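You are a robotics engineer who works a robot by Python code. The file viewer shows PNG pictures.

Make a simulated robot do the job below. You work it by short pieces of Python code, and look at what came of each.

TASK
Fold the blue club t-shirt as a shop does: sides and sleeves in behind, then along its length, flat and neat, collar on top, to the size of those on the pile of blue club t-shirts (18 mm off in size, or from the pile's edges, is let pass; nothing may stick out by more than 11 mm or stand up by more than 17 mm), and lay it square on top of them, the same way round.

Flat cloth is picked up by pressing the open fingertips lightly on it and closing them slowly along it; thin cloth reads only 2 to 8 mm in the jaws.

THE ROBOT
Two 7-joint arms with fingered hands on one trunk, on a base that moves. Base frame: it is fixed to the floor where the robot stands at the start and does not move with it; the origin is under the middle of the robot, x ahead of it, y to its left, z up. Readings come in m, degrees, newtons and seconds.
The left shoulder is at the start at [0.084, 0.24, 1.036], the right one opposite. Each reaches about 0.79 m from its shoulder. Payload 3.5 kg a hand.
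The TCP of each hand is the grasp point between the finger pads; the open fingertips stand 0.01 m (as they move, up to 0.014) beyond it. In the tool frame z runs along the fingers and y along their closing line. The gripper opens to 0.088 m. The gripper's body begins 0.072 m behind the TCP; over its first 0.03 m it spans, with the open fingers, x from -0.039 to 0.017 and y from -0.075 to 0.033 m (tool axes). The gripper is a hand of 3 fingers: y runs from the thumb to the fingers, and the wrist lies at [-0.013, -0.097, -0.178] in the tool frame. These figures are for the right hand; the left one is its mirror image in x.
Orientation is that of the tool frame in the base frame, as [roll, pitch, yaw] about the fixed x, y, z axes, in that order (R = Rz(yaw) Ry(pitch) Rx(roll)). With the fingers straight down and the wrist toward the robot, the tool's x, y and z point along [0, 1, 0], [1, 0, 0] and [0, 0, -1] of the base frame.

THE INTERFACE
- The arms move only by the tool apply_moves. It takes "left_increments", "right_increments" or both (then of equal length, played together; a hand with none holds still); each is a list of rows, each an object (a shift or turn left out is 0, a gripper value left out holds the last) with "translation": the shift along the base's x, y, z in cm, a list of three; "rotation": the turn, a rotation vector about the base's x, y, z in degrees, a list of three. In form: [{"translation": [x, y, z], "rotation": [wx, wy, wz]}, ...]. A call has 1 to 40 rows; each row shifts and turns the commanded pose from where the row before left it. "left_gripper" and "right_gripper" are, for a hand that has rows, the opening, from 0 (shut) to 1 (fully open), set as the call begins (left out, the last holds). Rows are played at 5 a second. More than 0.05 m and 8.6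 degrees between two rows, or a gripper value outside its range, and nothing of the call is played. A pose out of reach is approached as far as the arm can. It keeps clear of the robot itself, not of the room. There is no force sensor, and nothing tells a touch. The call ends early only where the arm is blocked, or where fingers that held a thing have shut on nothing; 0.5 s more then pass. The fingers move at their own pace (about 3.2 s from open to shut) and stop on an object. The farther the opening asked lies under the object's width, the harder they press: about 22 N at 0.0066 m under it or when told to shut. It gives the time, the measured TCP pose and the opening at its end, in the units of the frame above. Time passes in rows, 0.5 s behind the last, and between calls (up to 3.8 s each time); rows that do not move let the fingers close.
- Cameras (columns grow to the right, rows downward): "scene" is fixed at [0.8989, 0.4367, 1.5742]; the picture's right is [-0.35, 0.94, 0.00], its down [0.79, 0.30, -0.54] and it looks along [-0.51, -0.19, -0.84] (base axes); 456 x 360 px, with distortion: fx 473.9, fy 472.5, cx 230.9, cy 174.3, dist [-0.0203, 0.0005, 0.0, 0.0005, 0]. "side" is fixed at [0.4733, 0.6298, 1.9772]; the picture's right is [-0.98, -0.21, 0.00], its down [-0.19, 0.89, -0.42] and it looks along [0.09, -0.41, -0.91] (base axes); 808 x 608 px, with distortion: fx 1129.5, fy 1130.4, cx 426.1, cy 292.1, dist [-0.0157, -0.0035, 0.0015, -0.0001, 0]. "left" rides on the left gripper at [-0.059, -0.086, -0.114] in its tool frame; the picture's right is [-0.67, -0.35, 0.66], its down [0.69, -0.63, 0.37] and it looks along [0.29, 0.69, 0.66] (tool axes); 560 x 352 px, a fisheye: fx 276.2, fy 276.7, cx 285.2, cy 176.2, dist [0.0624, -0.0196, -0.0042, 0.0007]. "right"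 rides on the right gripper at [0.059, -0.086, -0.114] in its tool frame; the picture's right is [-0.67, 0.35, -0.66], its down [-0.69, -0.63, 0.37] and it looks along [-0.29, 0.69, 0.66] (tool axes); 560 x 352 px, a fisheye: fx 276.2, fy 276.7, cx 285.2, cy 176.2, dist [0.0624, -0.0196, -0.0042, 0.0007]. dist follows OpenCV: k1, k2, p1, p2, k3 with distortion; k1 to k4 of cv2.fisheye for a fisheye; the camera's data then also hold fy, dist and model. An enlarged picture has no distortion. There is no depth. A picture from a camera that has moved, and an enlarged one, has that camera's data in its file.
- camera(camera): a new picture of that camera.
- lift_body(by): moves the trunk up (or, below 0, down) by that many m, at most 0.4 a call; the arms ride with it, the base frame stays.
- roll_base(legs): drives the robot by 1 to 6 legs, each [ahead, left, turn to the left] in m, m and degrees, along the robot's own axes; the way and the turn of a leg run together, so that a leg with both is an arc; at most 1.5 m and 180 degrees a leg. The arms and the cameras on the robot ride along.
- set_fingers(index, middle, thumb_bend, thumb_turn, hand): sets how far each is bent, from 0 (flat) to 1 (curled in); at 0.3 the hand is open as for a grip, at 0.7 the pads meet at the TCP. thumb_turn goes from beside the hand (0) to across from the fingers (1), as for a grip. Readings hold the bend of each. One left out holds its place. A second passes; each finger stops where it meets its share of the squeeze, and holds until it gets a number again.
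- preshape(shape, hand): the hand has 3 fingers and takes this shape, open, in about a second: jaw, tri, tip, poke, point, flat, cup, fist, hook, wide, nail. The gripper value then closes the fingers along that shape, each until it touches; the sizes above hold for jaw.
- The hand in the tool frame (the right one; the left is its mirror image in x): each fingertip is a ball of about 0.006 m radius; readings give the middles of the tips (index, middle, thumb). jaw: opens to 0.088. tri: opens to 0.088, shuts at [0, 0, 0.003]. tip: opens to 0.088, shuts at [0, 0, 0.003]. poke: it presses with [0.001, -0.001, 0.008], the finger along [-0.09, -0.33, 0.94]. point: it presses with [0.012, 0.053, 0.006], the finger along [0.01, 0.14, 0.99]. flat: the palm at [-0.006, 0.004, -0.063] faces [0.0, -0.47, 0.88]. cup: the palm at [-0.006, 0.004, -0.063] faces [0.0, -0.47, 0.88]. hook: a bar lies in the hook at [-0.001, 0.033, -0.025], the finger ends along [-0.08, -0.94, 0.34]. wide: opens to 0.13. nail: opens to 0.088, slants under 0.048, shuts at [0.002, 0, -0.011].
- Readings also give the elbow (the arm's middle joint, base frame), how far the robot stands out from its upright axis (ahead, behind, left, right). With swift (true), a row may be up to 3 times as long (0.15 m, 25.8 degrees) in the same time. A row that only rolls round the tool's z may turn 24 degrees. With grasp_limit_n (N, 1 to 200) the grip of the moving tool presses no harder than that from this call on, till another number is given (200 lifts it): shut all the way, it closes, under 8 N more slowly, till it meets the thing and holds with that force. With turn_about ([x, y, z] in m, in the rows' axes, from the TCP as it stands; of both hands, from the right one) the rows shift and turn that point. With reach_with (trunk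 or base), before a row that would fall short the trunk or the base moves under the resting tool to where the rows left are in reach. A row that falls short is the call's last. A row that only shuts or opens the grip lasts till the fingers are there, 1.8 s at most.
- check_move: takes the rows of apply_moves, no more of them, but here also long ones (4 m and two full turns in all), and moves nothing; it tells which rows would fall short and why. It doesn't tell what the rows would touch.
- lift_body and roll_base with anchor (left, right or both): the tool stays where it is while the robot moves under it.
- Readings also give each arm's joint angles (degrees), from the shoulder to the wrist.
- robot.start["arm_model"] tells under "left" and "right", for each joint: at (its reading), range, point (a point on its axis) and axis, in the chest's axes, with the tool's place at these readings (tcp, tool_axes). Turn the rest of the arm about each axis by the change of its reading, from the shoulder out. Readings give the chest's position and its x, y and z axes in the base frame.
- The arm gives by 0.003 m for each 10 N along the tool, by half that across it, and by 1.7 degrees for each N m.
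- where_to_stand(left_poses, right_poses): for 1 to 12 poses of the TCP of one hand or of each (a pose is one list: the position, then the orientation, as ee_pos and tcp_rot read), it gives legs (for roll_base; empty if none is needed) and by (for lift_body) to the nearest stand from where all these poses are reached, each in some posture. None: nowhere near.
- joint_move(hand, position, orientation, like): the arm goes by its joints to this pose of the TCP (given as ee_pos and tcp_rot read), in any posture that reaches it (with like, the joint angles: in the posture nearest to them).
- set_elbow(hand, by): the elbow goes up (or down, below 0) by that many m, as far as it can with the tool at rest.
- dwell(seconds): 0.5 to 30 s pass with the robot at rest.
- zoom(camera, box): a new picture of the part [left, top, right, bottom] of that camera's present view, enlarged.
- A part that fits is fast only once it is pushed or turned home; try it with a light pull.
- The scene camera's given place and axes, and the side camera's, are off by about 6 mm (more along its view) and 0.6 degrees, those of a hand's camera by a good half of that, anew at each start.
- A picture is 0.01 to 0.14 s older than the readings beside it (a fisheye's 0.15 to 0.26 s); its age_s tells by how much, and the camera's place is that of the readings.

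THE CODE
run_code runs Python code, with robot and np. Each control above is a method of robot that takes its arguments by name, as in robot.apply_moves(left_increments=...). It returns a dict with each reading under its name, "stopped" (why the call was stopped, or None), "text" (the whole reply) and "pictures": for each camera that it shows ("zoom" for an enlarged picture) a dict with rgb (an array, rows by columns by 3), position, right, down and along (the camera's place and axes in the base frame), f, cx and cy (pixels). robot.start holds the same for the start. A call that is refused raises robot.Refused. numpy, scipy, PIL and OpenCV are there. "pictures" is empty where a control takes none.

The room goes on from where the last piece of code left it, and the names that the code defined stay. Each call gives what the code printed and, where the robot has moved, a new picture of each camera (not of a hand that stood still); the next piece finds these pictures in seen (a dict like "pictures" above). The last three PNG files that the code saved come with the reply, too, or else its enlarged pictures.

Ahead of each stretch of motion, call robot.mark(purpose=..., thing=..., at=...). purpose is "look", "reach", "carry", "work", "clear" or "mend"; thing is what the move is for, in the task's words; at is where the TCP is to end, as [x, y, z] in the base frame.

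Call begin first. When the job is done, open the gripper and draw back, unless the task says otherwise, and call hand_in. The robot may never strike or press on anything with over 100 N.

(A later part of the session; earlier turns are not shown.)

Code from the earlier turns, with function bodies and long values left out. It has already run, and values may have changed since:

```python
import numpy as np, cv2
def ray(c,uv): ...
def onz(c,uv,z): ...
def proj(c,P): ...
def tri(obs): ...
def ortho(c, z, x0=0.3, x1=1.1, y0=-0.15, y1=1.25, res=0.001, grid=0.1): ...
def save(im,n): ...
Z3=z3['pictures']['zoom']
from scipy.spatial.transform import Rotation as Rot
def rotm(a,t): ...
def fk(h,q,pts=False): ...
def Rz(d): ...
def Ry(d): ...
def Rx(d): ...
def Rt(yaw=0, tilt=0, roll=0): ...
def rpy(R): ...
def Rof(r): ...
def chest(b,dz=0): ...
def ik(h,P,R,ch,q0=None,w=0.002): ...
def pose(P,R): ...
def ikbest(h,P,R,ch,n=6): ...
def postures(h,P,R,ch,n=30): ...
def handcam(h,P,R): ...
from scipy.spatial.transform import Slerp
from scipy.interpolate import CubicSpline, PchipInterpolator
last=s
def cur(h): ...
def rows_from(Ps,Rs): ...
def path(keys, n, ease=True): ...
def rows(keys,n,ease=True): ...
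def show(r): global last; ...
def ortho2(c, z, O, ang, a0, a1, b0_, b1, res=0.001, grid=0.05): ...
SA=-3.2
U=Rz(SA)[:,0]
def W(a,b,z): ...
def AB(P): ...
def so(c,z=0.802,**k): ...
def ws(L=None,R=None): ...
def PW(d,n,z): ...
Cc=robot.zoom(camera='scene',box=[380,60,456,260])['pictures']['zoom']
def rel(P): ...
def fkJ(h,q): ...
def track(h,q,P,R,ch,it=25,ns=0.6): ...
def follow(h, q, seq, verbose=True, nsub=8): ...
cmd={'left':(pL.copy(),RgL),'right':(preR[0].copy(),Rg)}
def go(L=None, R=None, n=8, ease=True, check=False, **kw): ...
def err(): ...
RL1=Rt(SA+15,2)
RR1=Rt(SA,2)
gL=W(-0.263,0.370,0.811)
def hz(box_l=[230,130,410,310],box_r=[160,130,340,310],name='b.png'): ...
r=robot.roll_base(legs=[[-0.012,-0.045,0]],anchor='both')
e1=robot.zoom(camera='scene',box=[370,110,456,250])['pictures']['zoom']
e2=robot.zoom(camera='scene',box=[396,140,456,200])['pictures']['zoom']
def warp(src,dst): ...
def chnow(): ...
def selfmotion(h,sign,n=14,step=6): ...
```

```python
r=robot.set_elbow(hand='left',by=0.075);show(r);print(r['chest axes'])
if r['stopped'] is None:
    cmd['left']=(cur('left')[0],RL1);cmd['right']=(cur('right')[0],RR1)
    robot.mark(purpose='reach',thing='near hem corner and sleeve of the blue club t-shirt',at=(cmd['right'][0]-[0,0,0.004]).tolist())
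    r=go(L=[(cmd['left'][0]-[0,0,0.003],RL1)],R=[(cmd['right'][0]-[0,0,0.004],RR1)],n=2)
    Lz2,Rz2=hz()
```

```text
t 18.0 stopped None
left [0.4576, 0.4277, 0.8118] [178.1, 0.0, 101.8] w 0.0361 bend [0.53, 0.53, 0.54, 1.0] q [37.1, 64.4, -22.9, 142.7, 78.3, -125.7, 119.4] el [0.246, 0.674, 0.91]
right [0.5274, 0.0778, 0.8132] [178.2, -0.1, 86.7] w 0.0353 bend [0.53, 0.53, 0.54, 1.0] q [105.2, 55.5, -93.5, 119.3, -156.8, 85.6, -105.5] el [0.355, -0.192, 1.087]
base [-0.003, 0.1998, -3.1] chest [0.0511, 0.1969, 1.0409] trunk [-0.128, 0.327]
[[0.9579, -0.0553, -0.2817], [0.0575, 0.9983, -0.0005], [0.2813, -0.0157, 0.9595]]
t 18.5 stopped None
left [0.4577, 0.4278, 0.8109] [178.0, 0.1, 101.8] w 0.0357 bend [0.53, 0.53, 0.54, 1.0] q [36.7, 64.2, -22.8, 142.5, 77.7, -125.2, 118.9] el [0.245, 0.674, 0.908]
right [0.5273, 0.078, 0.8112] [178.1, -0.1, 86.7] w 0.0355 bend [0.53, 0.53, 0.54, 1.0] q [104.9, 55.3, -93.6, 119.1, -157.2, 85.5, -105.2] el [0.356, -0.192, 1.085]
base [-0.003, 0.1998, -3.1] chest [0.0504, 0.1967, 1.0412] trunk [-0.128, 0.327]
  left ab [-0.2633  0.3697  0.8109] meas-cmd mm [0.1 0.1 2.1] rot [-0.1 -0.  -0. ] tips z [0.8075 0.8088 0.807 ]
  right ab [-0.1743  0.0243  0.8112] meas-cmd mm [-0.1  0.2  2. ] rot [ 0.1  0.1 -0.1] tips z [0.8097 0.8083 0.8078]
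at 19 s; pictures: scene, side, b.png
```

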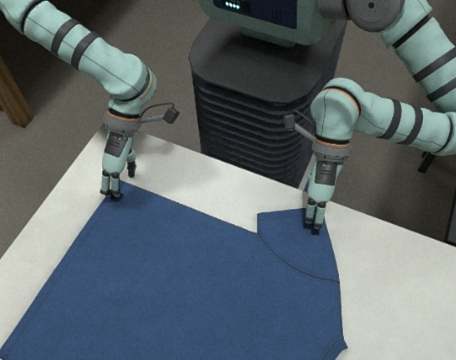

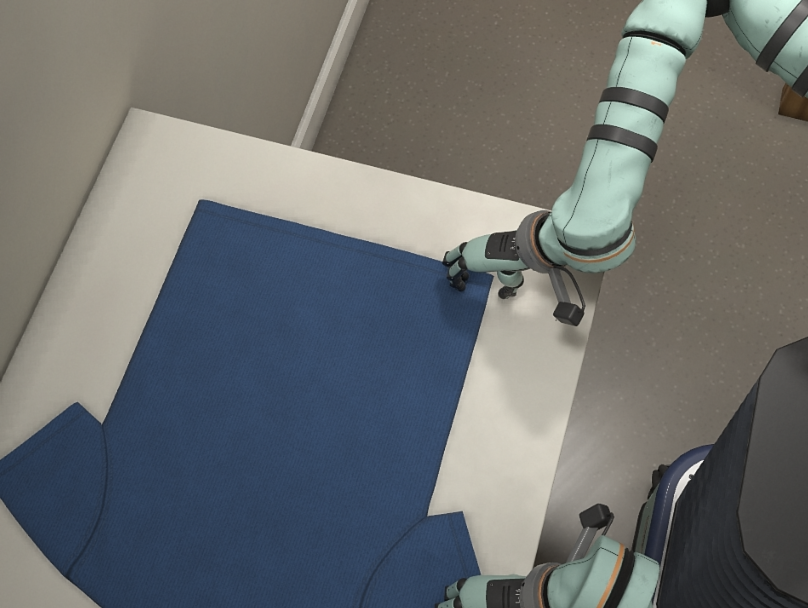

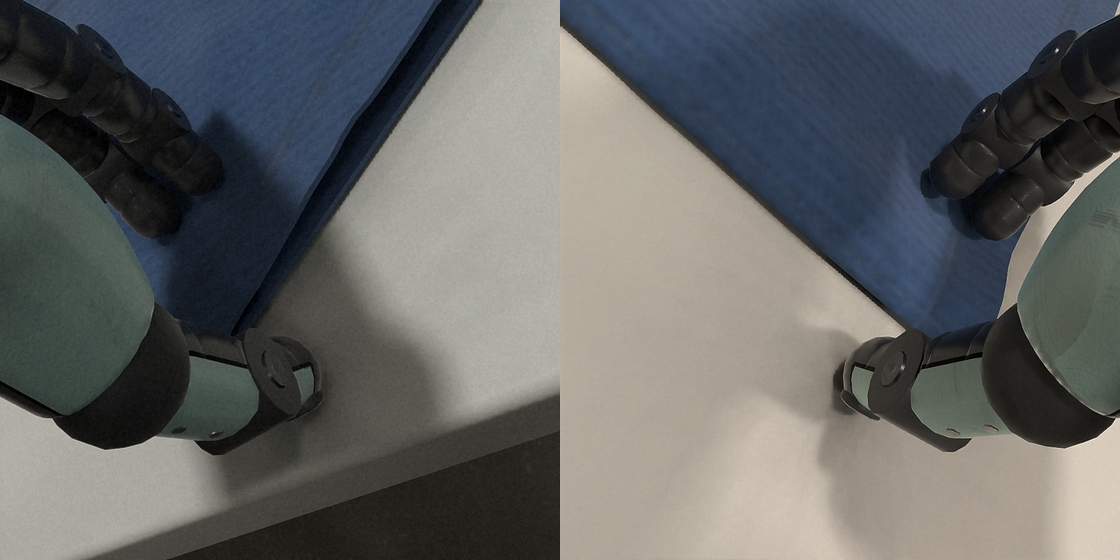

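```python
ZT=0.800
eL=Rz(SA+15)[:,0];eR=U
robot.mark(purpose='work',thing='pinch the near hem corner and sleeve of the blue club t-shirt',at=(cmd['right'][0]+0.014*eR).tolist())
def pinch(dL,dR,n=6,hold=4,**kw):
    a={}
    for h,d in (('left',dL),('right',dR)):
        if d is None: continue
        a[h+'_increments']=[{'translation':[float(v) for v in np.array(d)*100/n]}]*n+[{'translation':[0,0,0]}]*hold
        a[h+'_gripper']=0.0
        cmd[h]=(cmd[h][0]+np.array(d),cmd[h][1])
    r=robot.apply_moves(**a,**kw);show(r);err();return r
r=pinch(0.014*eL+[0,0,0.001],0.014*eR+[0,0,0.001],hold=3)
Lz2,Rz2=hz()
sz=robot.zoom(camera='side',box=[400,200,560,320])
```

```text
t 20.8 stopped None
left [0.4703, 0.4305, 0.8112] [178.1, 0.1, 101.8] w 0.0 bend [0.7, 0.72, 0.7, 1.0] q [37.4, 63.8, -22.2, 139.8, 76.9, -123.2, 115.8] el [0.248, 0.672, 0.908]
right [0.5408, 0.0776, 0.8122] [178.1, -0.1, 86.7] w 0.0 bend [0.69, 0.7, 0.7, 1.0] q [104.8, 54.7, -93.1, 116.0, -155.6, 83.7, -106.9] el [0.357, -0.19, 1.084]
base [-0.003, 0.1998, -3.1] chest [0.0501, 0.1966, 1.041] trunk [-0.128, 0.327]
  left ab [-0.2509  0.3731  0.8112] meas-cmd mm [-1.  -0.1  1.4] rot [-0.1  0.1 -0. ] tips z [0.8097 0.8082 0.8073]
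  right ab [-0.1608  0.0247  0.8122] meas-cmd mm [-0.6  0.6  2. ] rot [ 0.1  0.1 -0.1] tips z [0.8081 0.8091 0.8086]
at 21 s; pictures: scene, right, left, side, b.png
```

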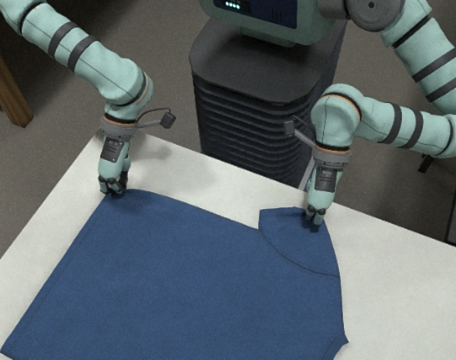

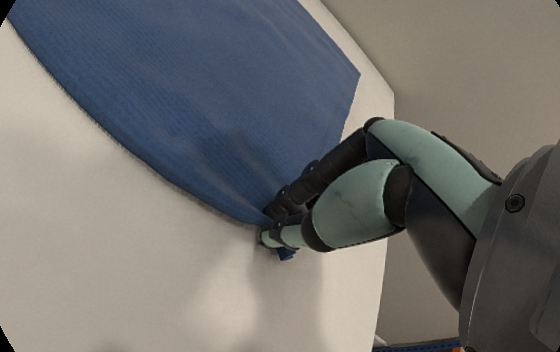

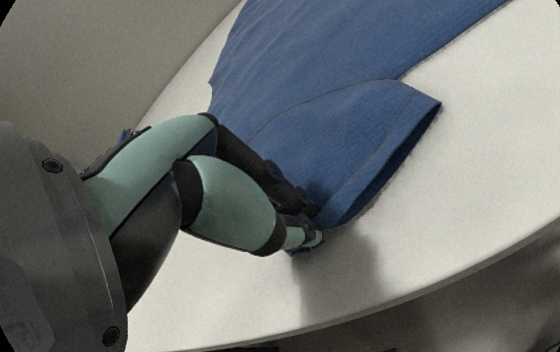

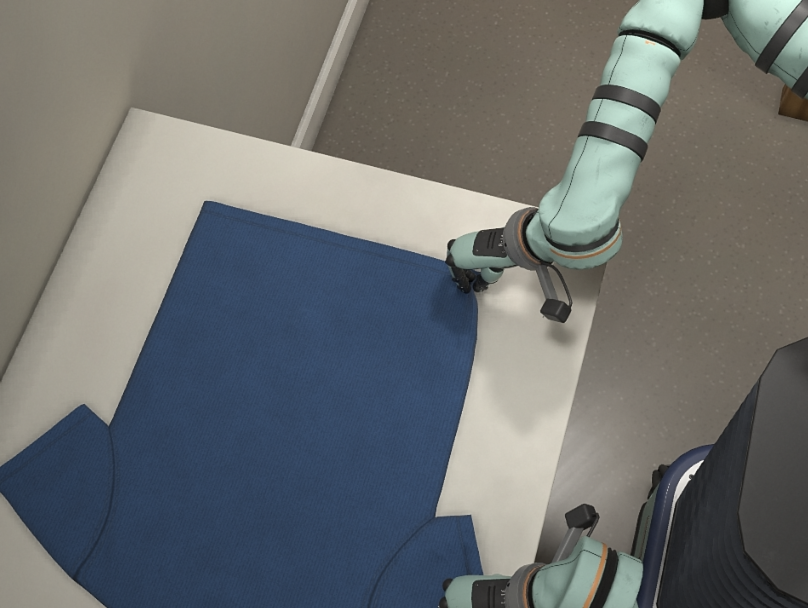

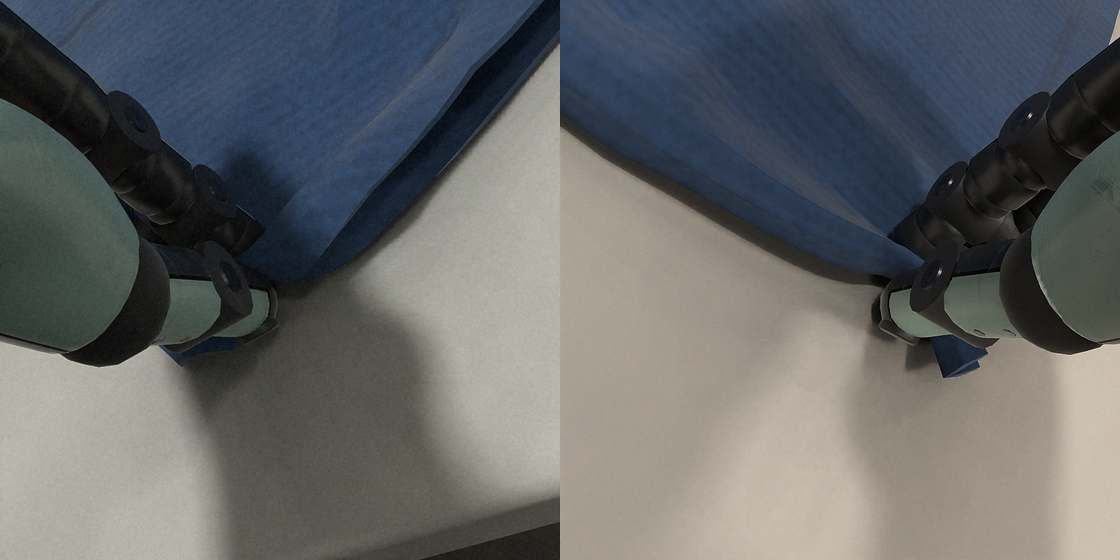

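```python
robot.mark(purpose='work',thing='fold the near side and sleeve of the blue club t-shirt in',at=W(-0.04,0.024,0.825).tolist())
r=go(L=[(W(-0.245,0.373,0.835),RL1),(W(-0.228,0.373,0.868),Rt(SA+12,1))],R=[(W(-0.158,0.024,0.823),RR1),(W(-0.151,0.024,0.836),Rt(SA,1))],n=5)
Lz2,Rz2=hz([200,100,440,340],[130,100,370,340])
save(np.hstack([so(robot.camera(camera='side')['pictures']['side'],0.803),so(robot.camera(camera='scene')['pictures']['scene'],0.803)]),'s1.png')
```

```text
t 23.2 stopped None
left [0.4934, 0.4298, 0.8679] [178.8, 0.2, 98.9] w 0.0 bend [0.7, 0.72, 0.7, 1.0] q [47.7, 67.7, -19.2, 136.1, 91.1, -125.1, 113.8] el [0.276, 0.672, 0.947]
right [0.5502, 0.0748, 0.8363] [179.2, -0.2, 86.7] w 0.0 bend [0.69, 0.7, 0.7, 1.0] q [107.2, 56.2, -91.4, 114.5, -150.0, 83.1, -110.9] el [0.353, -0.192, 1.098]
base [-0.003, 0.1998, -3.1] chest [0.0513, 0.1969, 1.041] trunk [-0.128, 0.327]
  left ab [-0.2278  0.3737  0.8679] meas-cmd mm [ 0.2  0.7 -0.1] rot [-0.2 -0.2  0.1] tips z [0.865  0.8647 0.8637]
  right ab [-0.1513  0.0224  0.8363] meas-cmd mm [-0.4 -1.6  0.3] rot [ 0.2  0.2 -0.1] tips z [0.8329 0.8329 0.8323]
at 23 s; pictures: scene, right, left, side, b.png, s1.png
```

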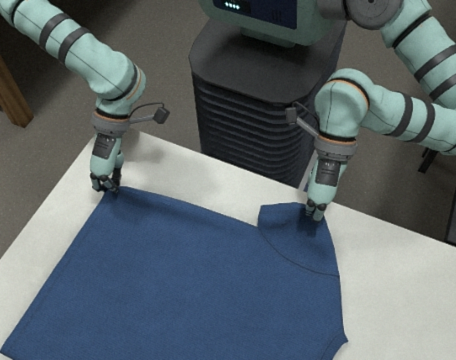

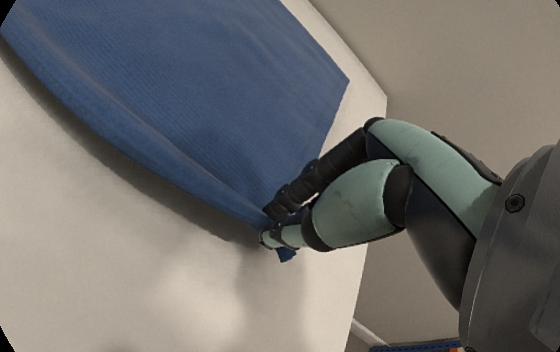

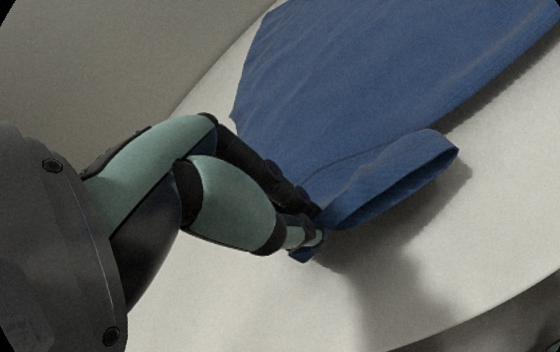

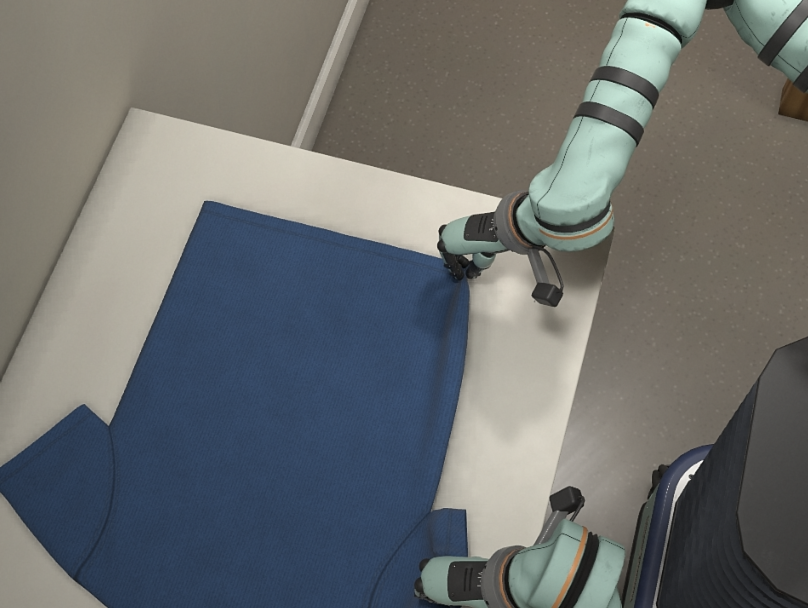

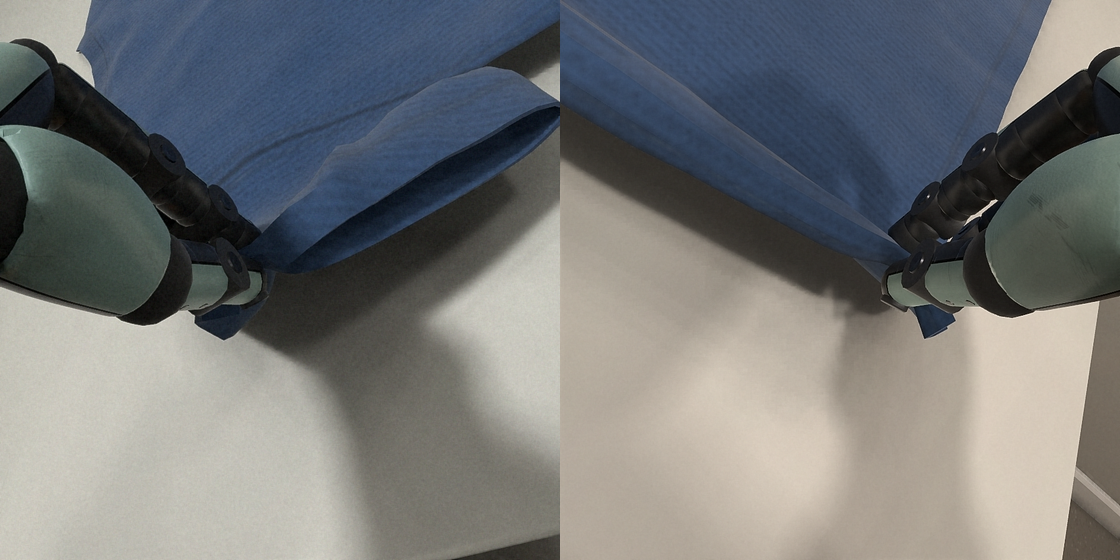

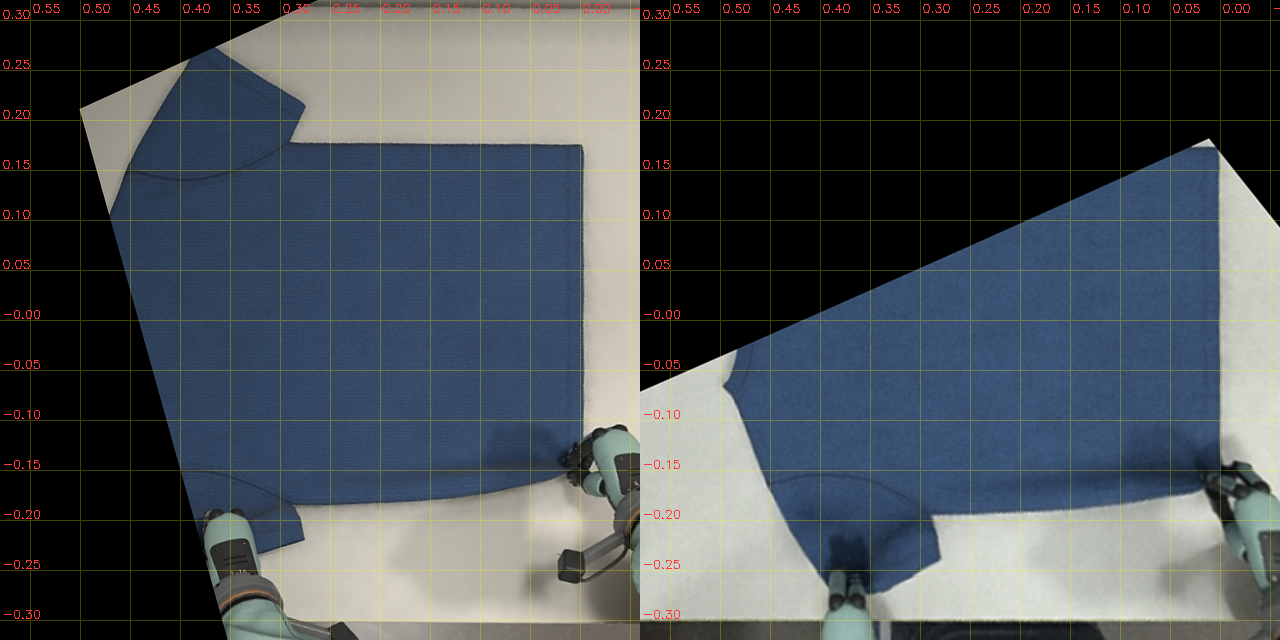

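```python
def arc(ac,ra,rz,b,ths,z0=0.808): return [W(ac-ra*np.cos(np.radians(t)),b,z0+rz*np.sin(np.radians(t))) for t in ths]
ths=[50,70,90,110,130,150]
kL=[(P,Rt(SA+12-24*(i+1)/6,0)) for i,P in enumerate(arc(-0.102,0.138,0.136,0.375,ths))]
kR=[(P,Rt(SA,0)) for P in arc(-0.104,0.052,0.054,0.024,ths)]
kR[-1]=(kR[-1][0]+[0,0,0.003],kR[-1][1])
go(L=kL,R=kR,n=14,check=True)
r=go(L=kL,R=kR,n=14)
def fixed(z=0.805,name='s1.png'):
    global SD,SC
    SD=robot.camera(camera='side')['pictures']['side'];SC=robot.camera(camera='scene')['pictures']['scene']
    save(np.hstack([so(SD,z),so(SC,z)]),name)
Lz2,Rz2=hz([200,60,490,350],[80,60,370,350]);fixed()
```

```text
every row is in reach
left fingertips at the last pose, as now bent (base frame): [[0.739, 0.412, 0.873], [0.742, 0.425, 0.873], [0.731, 0.42, 0.872]]
right fingertips at the last pose, as now bent (base frame): [[0.646, 0.074, 0.834], [0.644, 0.058, 0.834], [0.634, 0.069, 0.834]]
t 26.8 stopped None
left [0.7394, 0.4177, 0.8754] [-179.9, 0.0, 74.8] w 0.0 bend [0.7, 0.71, 0.7, 1.0] q [74.6, 40.8, -17.3, 65.9, 73.5, -94.4, 34.8] el [0.39, 0.535, 0.951]
right [0.6419, 0.0694, 0.8376] [180.0, -0.2, 86.7] w 0.0 bend [0.69, 0.7, 0.7, 1.0] q [105.8, 49.2, -89.2, 90.5, -139.8, 73.4, -124.3] el [0.371, -0.163, 1.083]
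base [-0.003, 0.1998, -3.1] chest [0.0523, 0.1966, 1.041] trunk [-0.128, 0.327]
  left ab [0.0185 0.3753 0.8754] meas-cmd mm [ 1.   0.3 -0.6] rot [ 0.   0.1 -0. ] tips z [0.8724 0.8722 0.8714]
  right ab [-0.0594  0.0221  0.8376] meas-cmd mm [-0.6 -1.9 -0.4] rot [ 0.2 -0.  -0.1] tips z [0.8341 0.8342 0.8337]
at 27 s; pictures: scene, right, left, side, b.png, s1.png
```

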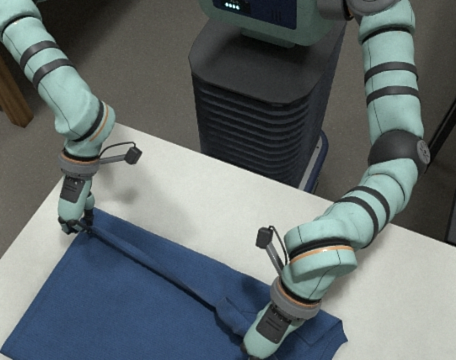

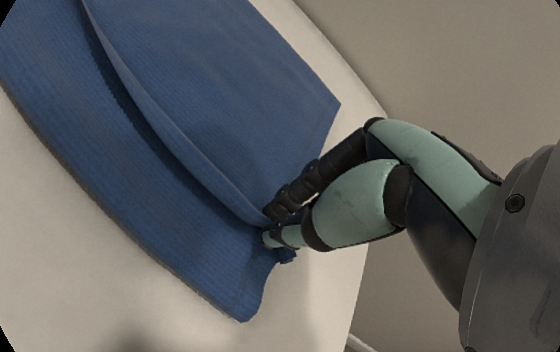

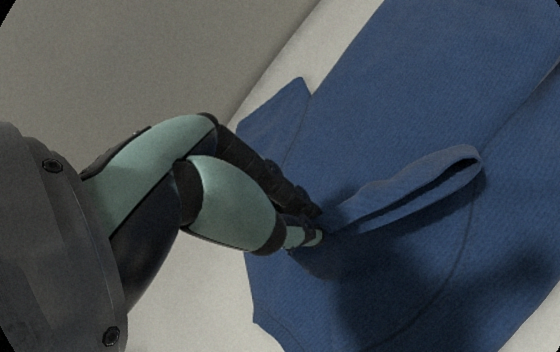

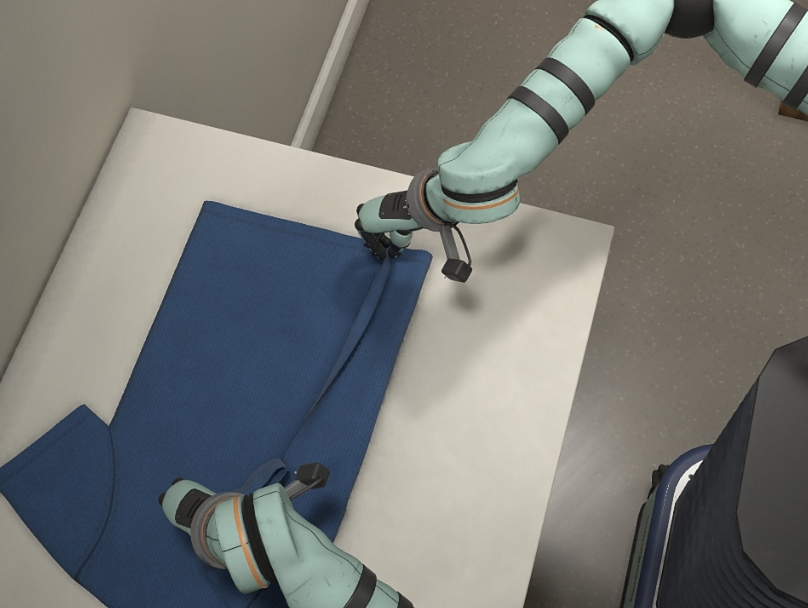

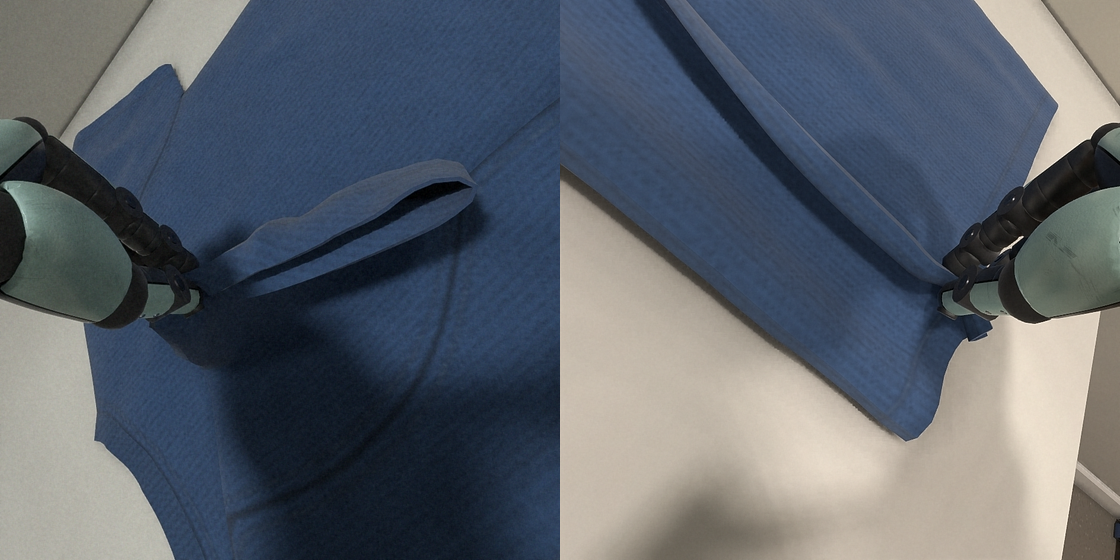

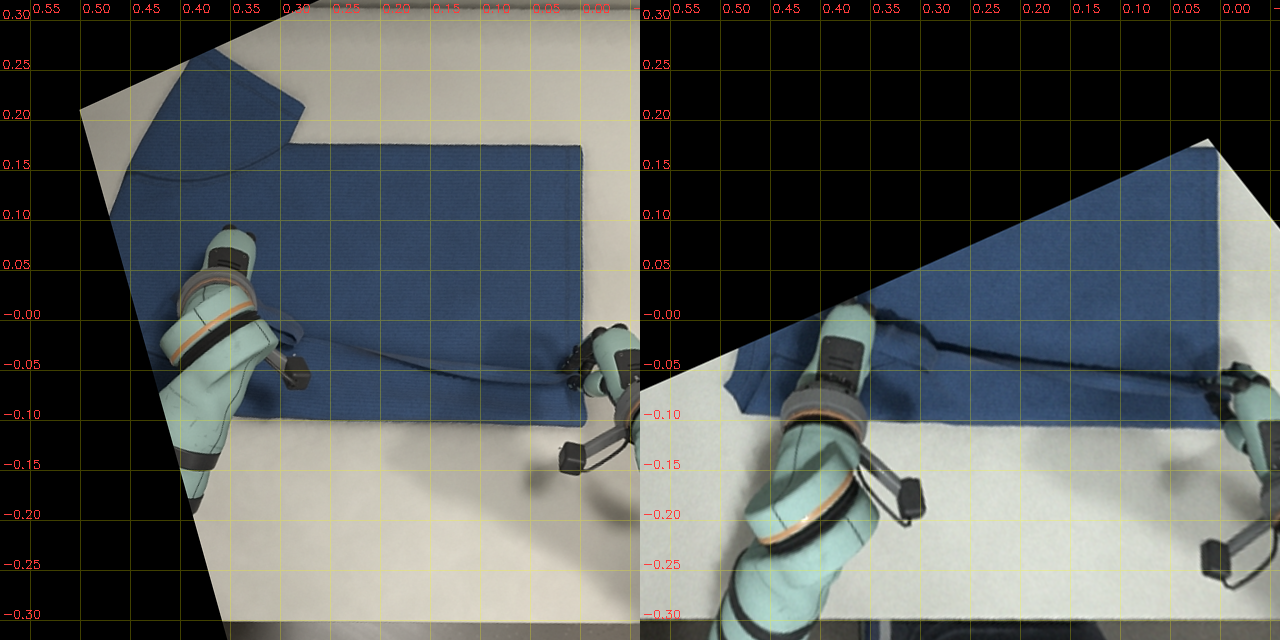

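```python
robot.mark(purpose='work',thing='set the near fold line of the blue club t-shirt',at=W(-0.055,0.375,0.922).tolist())
r=go(L=[(W(-0.02,0.375,0.902),Rt(SA-8,0)),(W(-0.058,0.375,0.922),Rt(SA-5,0))],n=6)
fixed()
```

```text
t 28.4 stopped None
left [0.6634, 0.4229, 0.9212] [179.8, 0.0, 81.9] w 0.0 bend [0.7, 0.71, 0.7, 1.0] q [67.7, 48.4, -14.5, 92.2, 83.3, -114.1, 62.6] el [0.364, 0.58, 0.943]
right [0.6419, 0.0694, 0.8376] [180.0, -0.2, 86.7] w 0.0 bend [0.69, 0.7, 0.7, 1.0] q [105.7, 49.1, -89.2, 90.3, -139.7, 73.3, -124.3] el [0.371, -0.162, 1.083]
base [-0.003, 0.1998, -3.1] chest [0.0519, 0.1968, 1.0412] trunk [-0.128, 0.327]
  left ab [-0.0577  0.3763  0.9212] meas-cmd mm [ 0.4  1.2 -0.8] rot [-0.  -0.2  0.1] tips z [0.9182 0.918  0.9172]
  right ab [-0.0594  0.0221  0.8376] meas-cmd mm [-0.6 -1.9 -0.4] rot [ 0.2 -0.  -0.1] tips z [0.8341 0.8342 0.8337]
at 29 s; pictures: scene, left, side, s1.png
```

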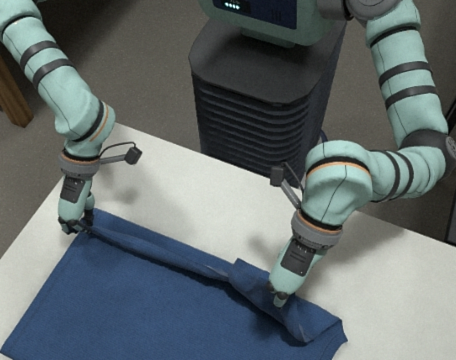

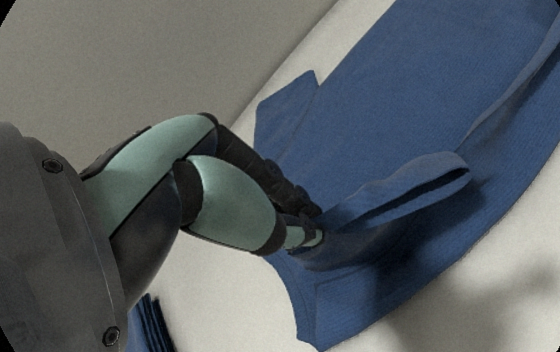

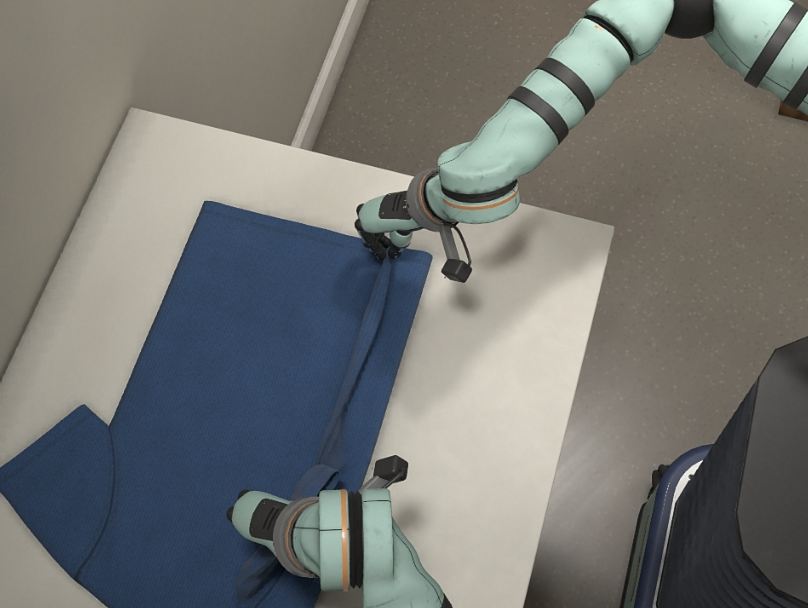

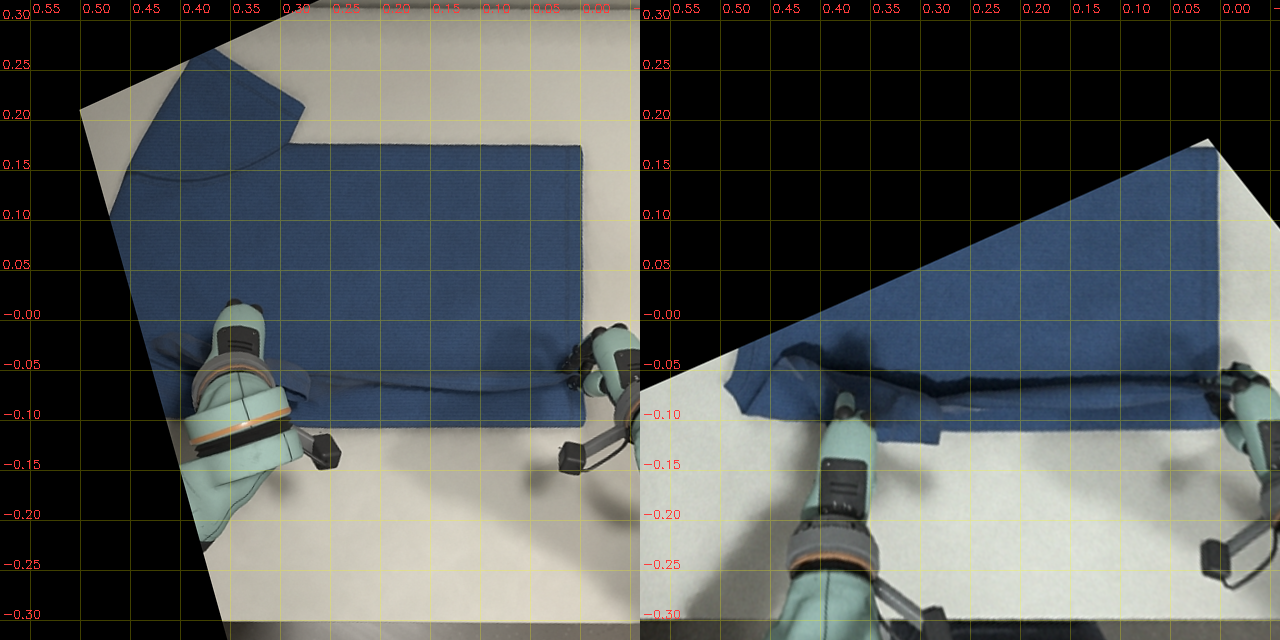

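```python
kL=[(W(-0.092,0.377,0.942),Rt(SA-2,0)),(W(-0.05,0.377,0.914),Rt(SA-6,-3)),(W(-0.005,0.376,0.868),Rt(SA-11,-7)),(W(0.031,0.376,0.827),Rt(SA-14,-10))]
kR=[(W(-0.062,0.024,0.840),Rt(SA,-5)),(W(-0.056,0.024,0.833),Rt(SA,-12)),(W(-0.049,0.024,0.824),Rt(SA,-22))]
go(L=kL,R=kR,n=14,check=True)
robot.mark(purpose='work',thing='lay the near side and sleeve of the blue club t-shirt down',at=kL[-1][0].tolist())
r=go(L=kL,R=kR,n=14)
Lz2,Rz2=hz([200,60,490,350],[80,60,370,350]);fixed()
```

```text
every row is in reach
left fingertips at the last pose, as now bent (base frame): [[0.752, 0.412, 0.824], [0.755, 0.425, 0.824], [0.744, 0.421, 0.824]]
right fingertips at the last pose, as now bent (base frame): [[0.655, 0.074, 0.819], [0.653, 0.057, 0.819], [0.643, 0.069, 0.823]]
t 32.7 stopped None
left [0.7525, 0.4186, 0.8274] [-170.2, 0.1, 72.8] w 0.0 bend [0.7, 0.71, 0.7, 1.0] q [82.1, 34.8, -20.1, 43.2, 73.2, -92.2, 23.1] el [0.409, 0.493, 0.973]
right [0.6523, 0.0695, 0.8237] [-158.0, -0.1, 86.7] w 0.0 bend [0.69, 0.7, 0.7, 1.0] q [106.3, 37.7, -88.1, 61.0, -113.7, 82.8, -156.4] el [0.391, -0.107, 1.071]
base [-0.003, 0.1998, -3.1] chest [0.0526, 0.1967, 1.0412] trunk [-0.128, 0.327]
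  left ab [0.0315 0.3769 0.8274] meas-cmd mm [0.6 0.9 0.4] rot [-0.2 -0.2  0. ] tips z [0.8241 0.8241 0.8248]
  right ab [-0.049   0.0228  0.8237] meas-cmd mm [-0.1 -1.2 -0.3] rot [ 0.1 -0.  -0.1] tips z [0.819  0.8194 0.823 ]
at 33 s; pictures: scene, right, left, side, b.png, s1.png
```

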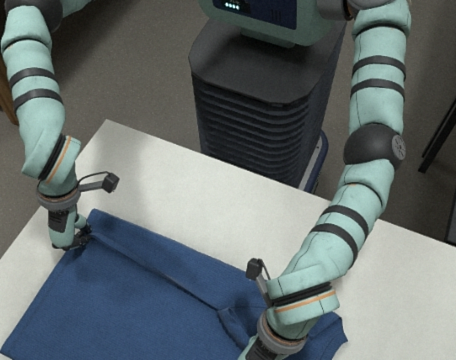

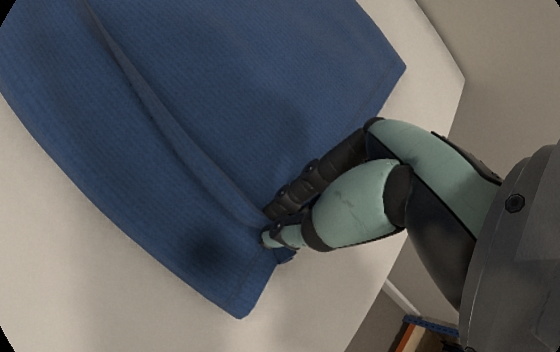

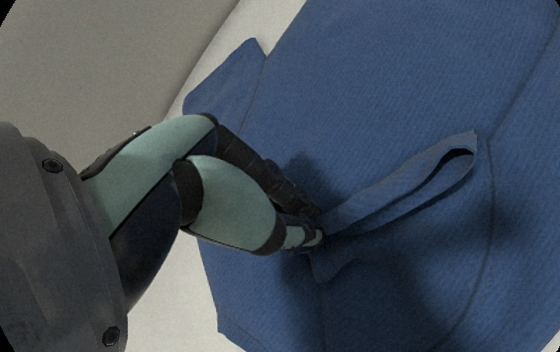

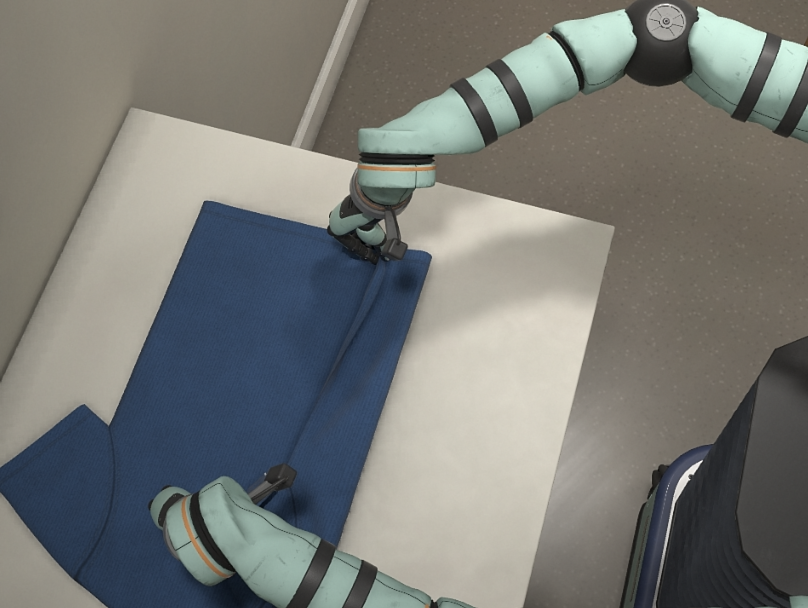

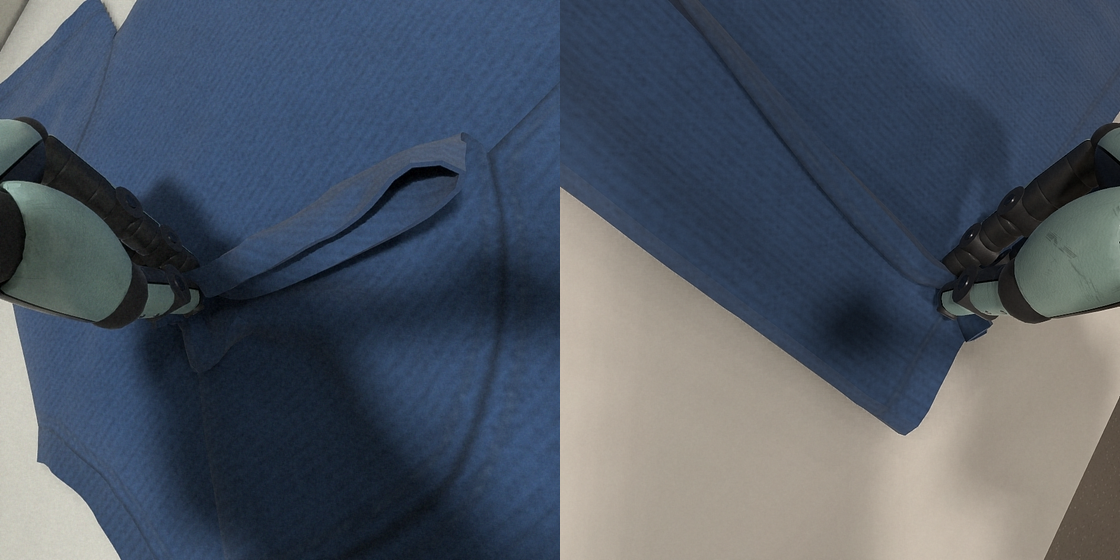

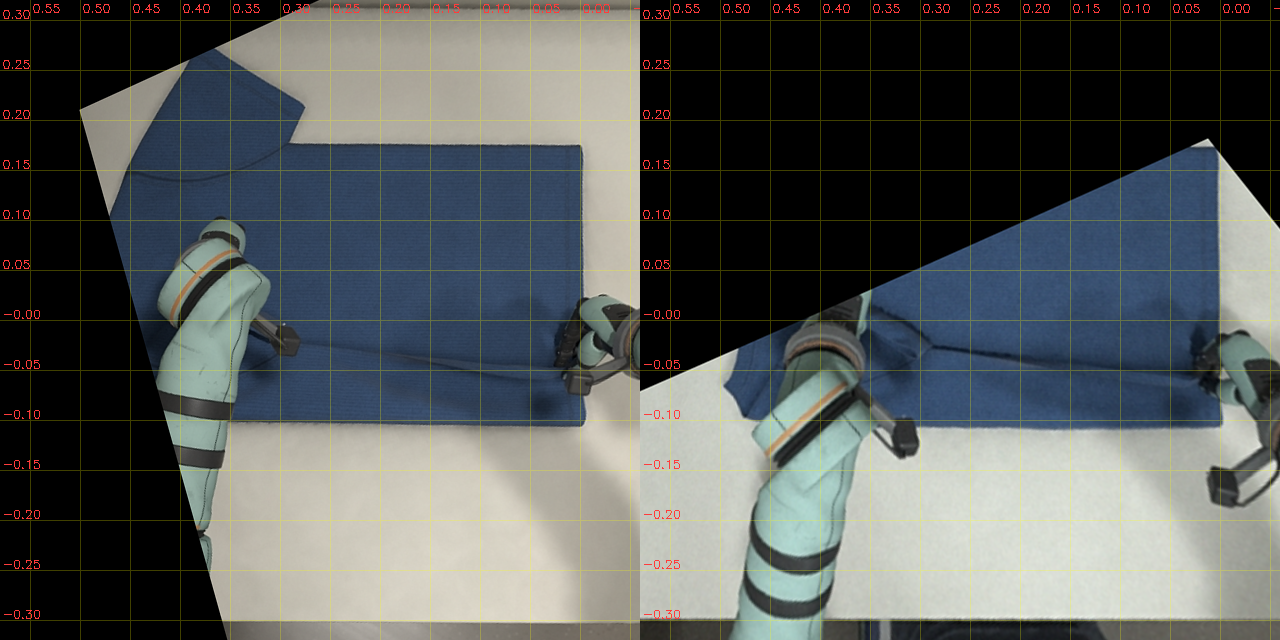

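```python
kL=[(W(0.046,0.373,0.828),Rt(SA-14,-5)),(W(0.075,0.366,0.829),Rt(SA-14,0)),(W(0.088,0.363,0.845),Rt(SA-12,3)),(W(0.095,0.363,0.89),Rt(SA-8,8))]
kR=[(W(-0.034,0.024,0.826),Rt(SA,-14)),(W(-0.005,0.024,0.827),Rt(SA,-6)),(W(0.008,0.024,0.843),Rt(SA,-2)),(W(0.02,0.024,0.89),Rt(SA,3))]
go(L=kL,R=kR,n=14,check=True)
robot.mark(purpose='clear',thing='near side and sleeve of the blue club t-shirt',at=kR[-1][0].tolist())
def timed(keys,ns):
    # keys after the present pose, ns rows for each leg
    Ps=np.array([k[0] for k in keys],float);Rs=Rot.from_matrix(np.array([k[1] for k in keys]));t=np.r_[0,np.cumsum(ns)];u=np.arange(t[-1]+1)
    return rows_from(PchipInterpolator(t,Ps)(u),Slerp(t,Rs)(u).as_matrix())
def got(L=None,R=None,ns=None,check=False,**kw):
    a={}
    if L is not None: a['left_increments']=timed([cmd['left']]+L,ns)
    if R is not None: a['right_increments']=timed([cmd['right']]+R,ns)
    if check:
        print(robot.check_move(**a)['text']);return
    r=robot.apply_moves(**a,**kw)
    if L is not None: cmd['left']=(np.array(L[-1][0],float),L[-1][1])
    if R is not None: cmd['right']=(np.array(R[-1][0],float),R[-1][1])
    show(r);err();return r
r=got(L=kL,R=kR,ns=[5,4,2,3],left_gripper=0.42,right_gripper=0.42)
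fixed()
```

```text
every row is in reach
left fingertips at the last pose, as now bent (base frame): [[0.817, 0.396, 0.887], [0.818, 0.409, 0.887], [0.809, 0.404, 0.885]]
right fingertips at the last pose, as now bent (base frame): [[0.725, 0.07, 0.886], [0.723, 0.053, 0.886], [0.713, 0.065, 0.886]]
t 36.3 stopped None
left [0.8158, 0.4026, 0.8893] [172.1, 0.2, 78.7] w 0.0365 bend [0.53, 0.53, 0.53, 1.0] q [87.3, 34.1, -20.7, 39.5, 62.5, -72.0, 21.4] el [0.417, 0.481, 0.996]
right [0.7219, 0.0648, 0.8893] [177.3, -0.1, 86.7] w 0.0365 bend [0.53, 0.53, 0.54, 1.0] q [110.0, 41.2, -87.9, 66.4, -128.8, 68.3, -139.9] el [0.385, -0.119, 1.095]
base [-0.003, 0.1998, -3.1] chest [0.0526, 0.1966, 1.0412] trunk [-0.128, 0.327]
  left ab [0.0956 0.3645 0.8893] meas-cmd mm [ 0.7  1.5 -0.7] rot [-0.2  0.1 -0.1] tips z [0.8893 0.8895 0.8835]
  right ab [0.0207 0.022  0.8893] meas-cmd mm [ 0.6 -2.  -0.7] rot [ 0.1  0.3 -0.1] tips z [0.8867 0.888  0.8841]
at 36 s; pictures: scene, right, left, side, s1.png
```

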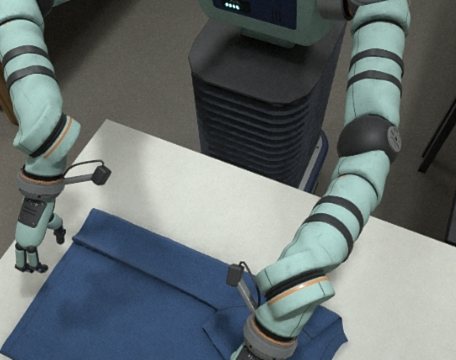

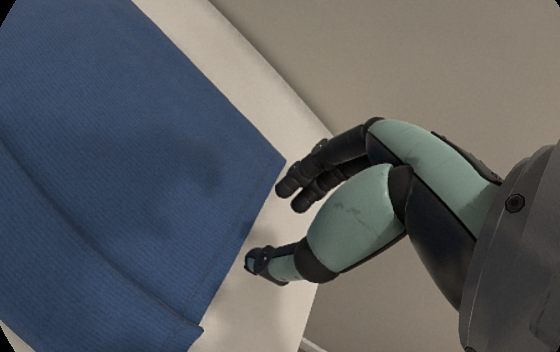

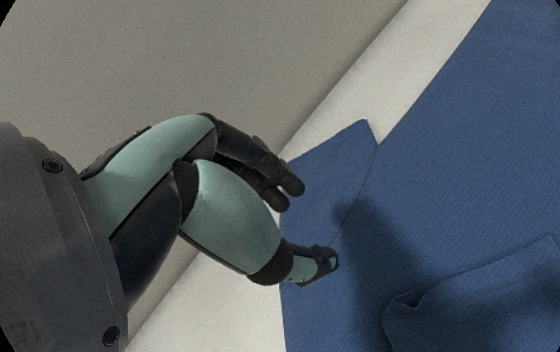

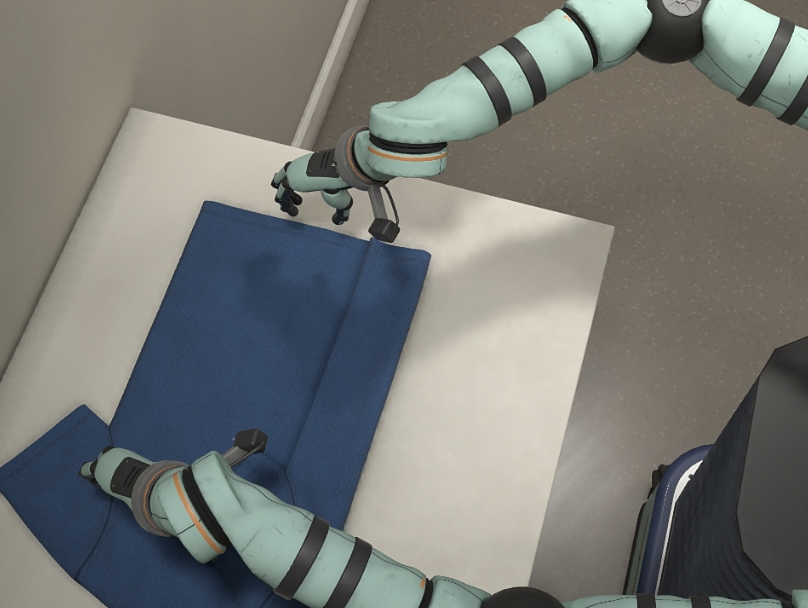

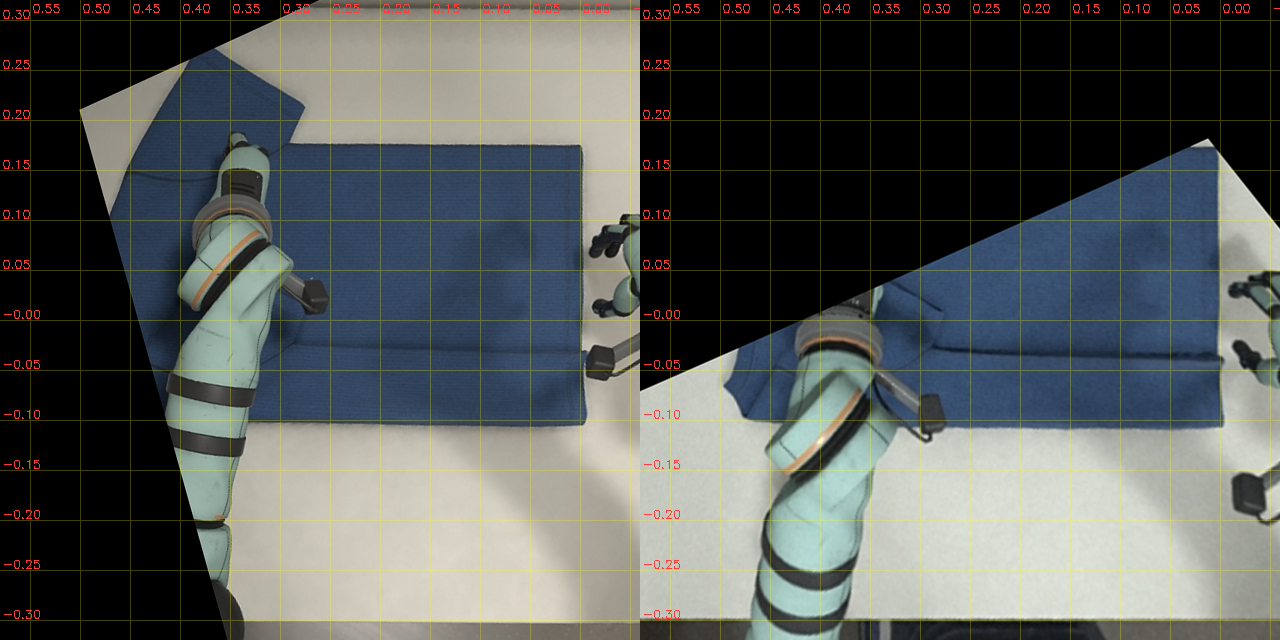

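```python
a=robot.zoom(camera='left',box=[360,200,560,352])['pictures']['zoom']
b=robot.zoom(camera='right',box=[120,240,250,352])['pictures']['zoom']
save(np.clip(np.hstack([a['rgb'],b['rgb']]).astype(float)*1.6,0,255).astype(np.uint8),'b.png')
Lh=robot.camera(camera='left')['pictures']['left'];Rh=robot.camera(camera='right')['pictures']['right']
save(np.hstack([so(Lh,0.806),so(Rh,0.806)]),'s2.png')
```

```text
at 36 s; pictures: b.png, s2.png
```

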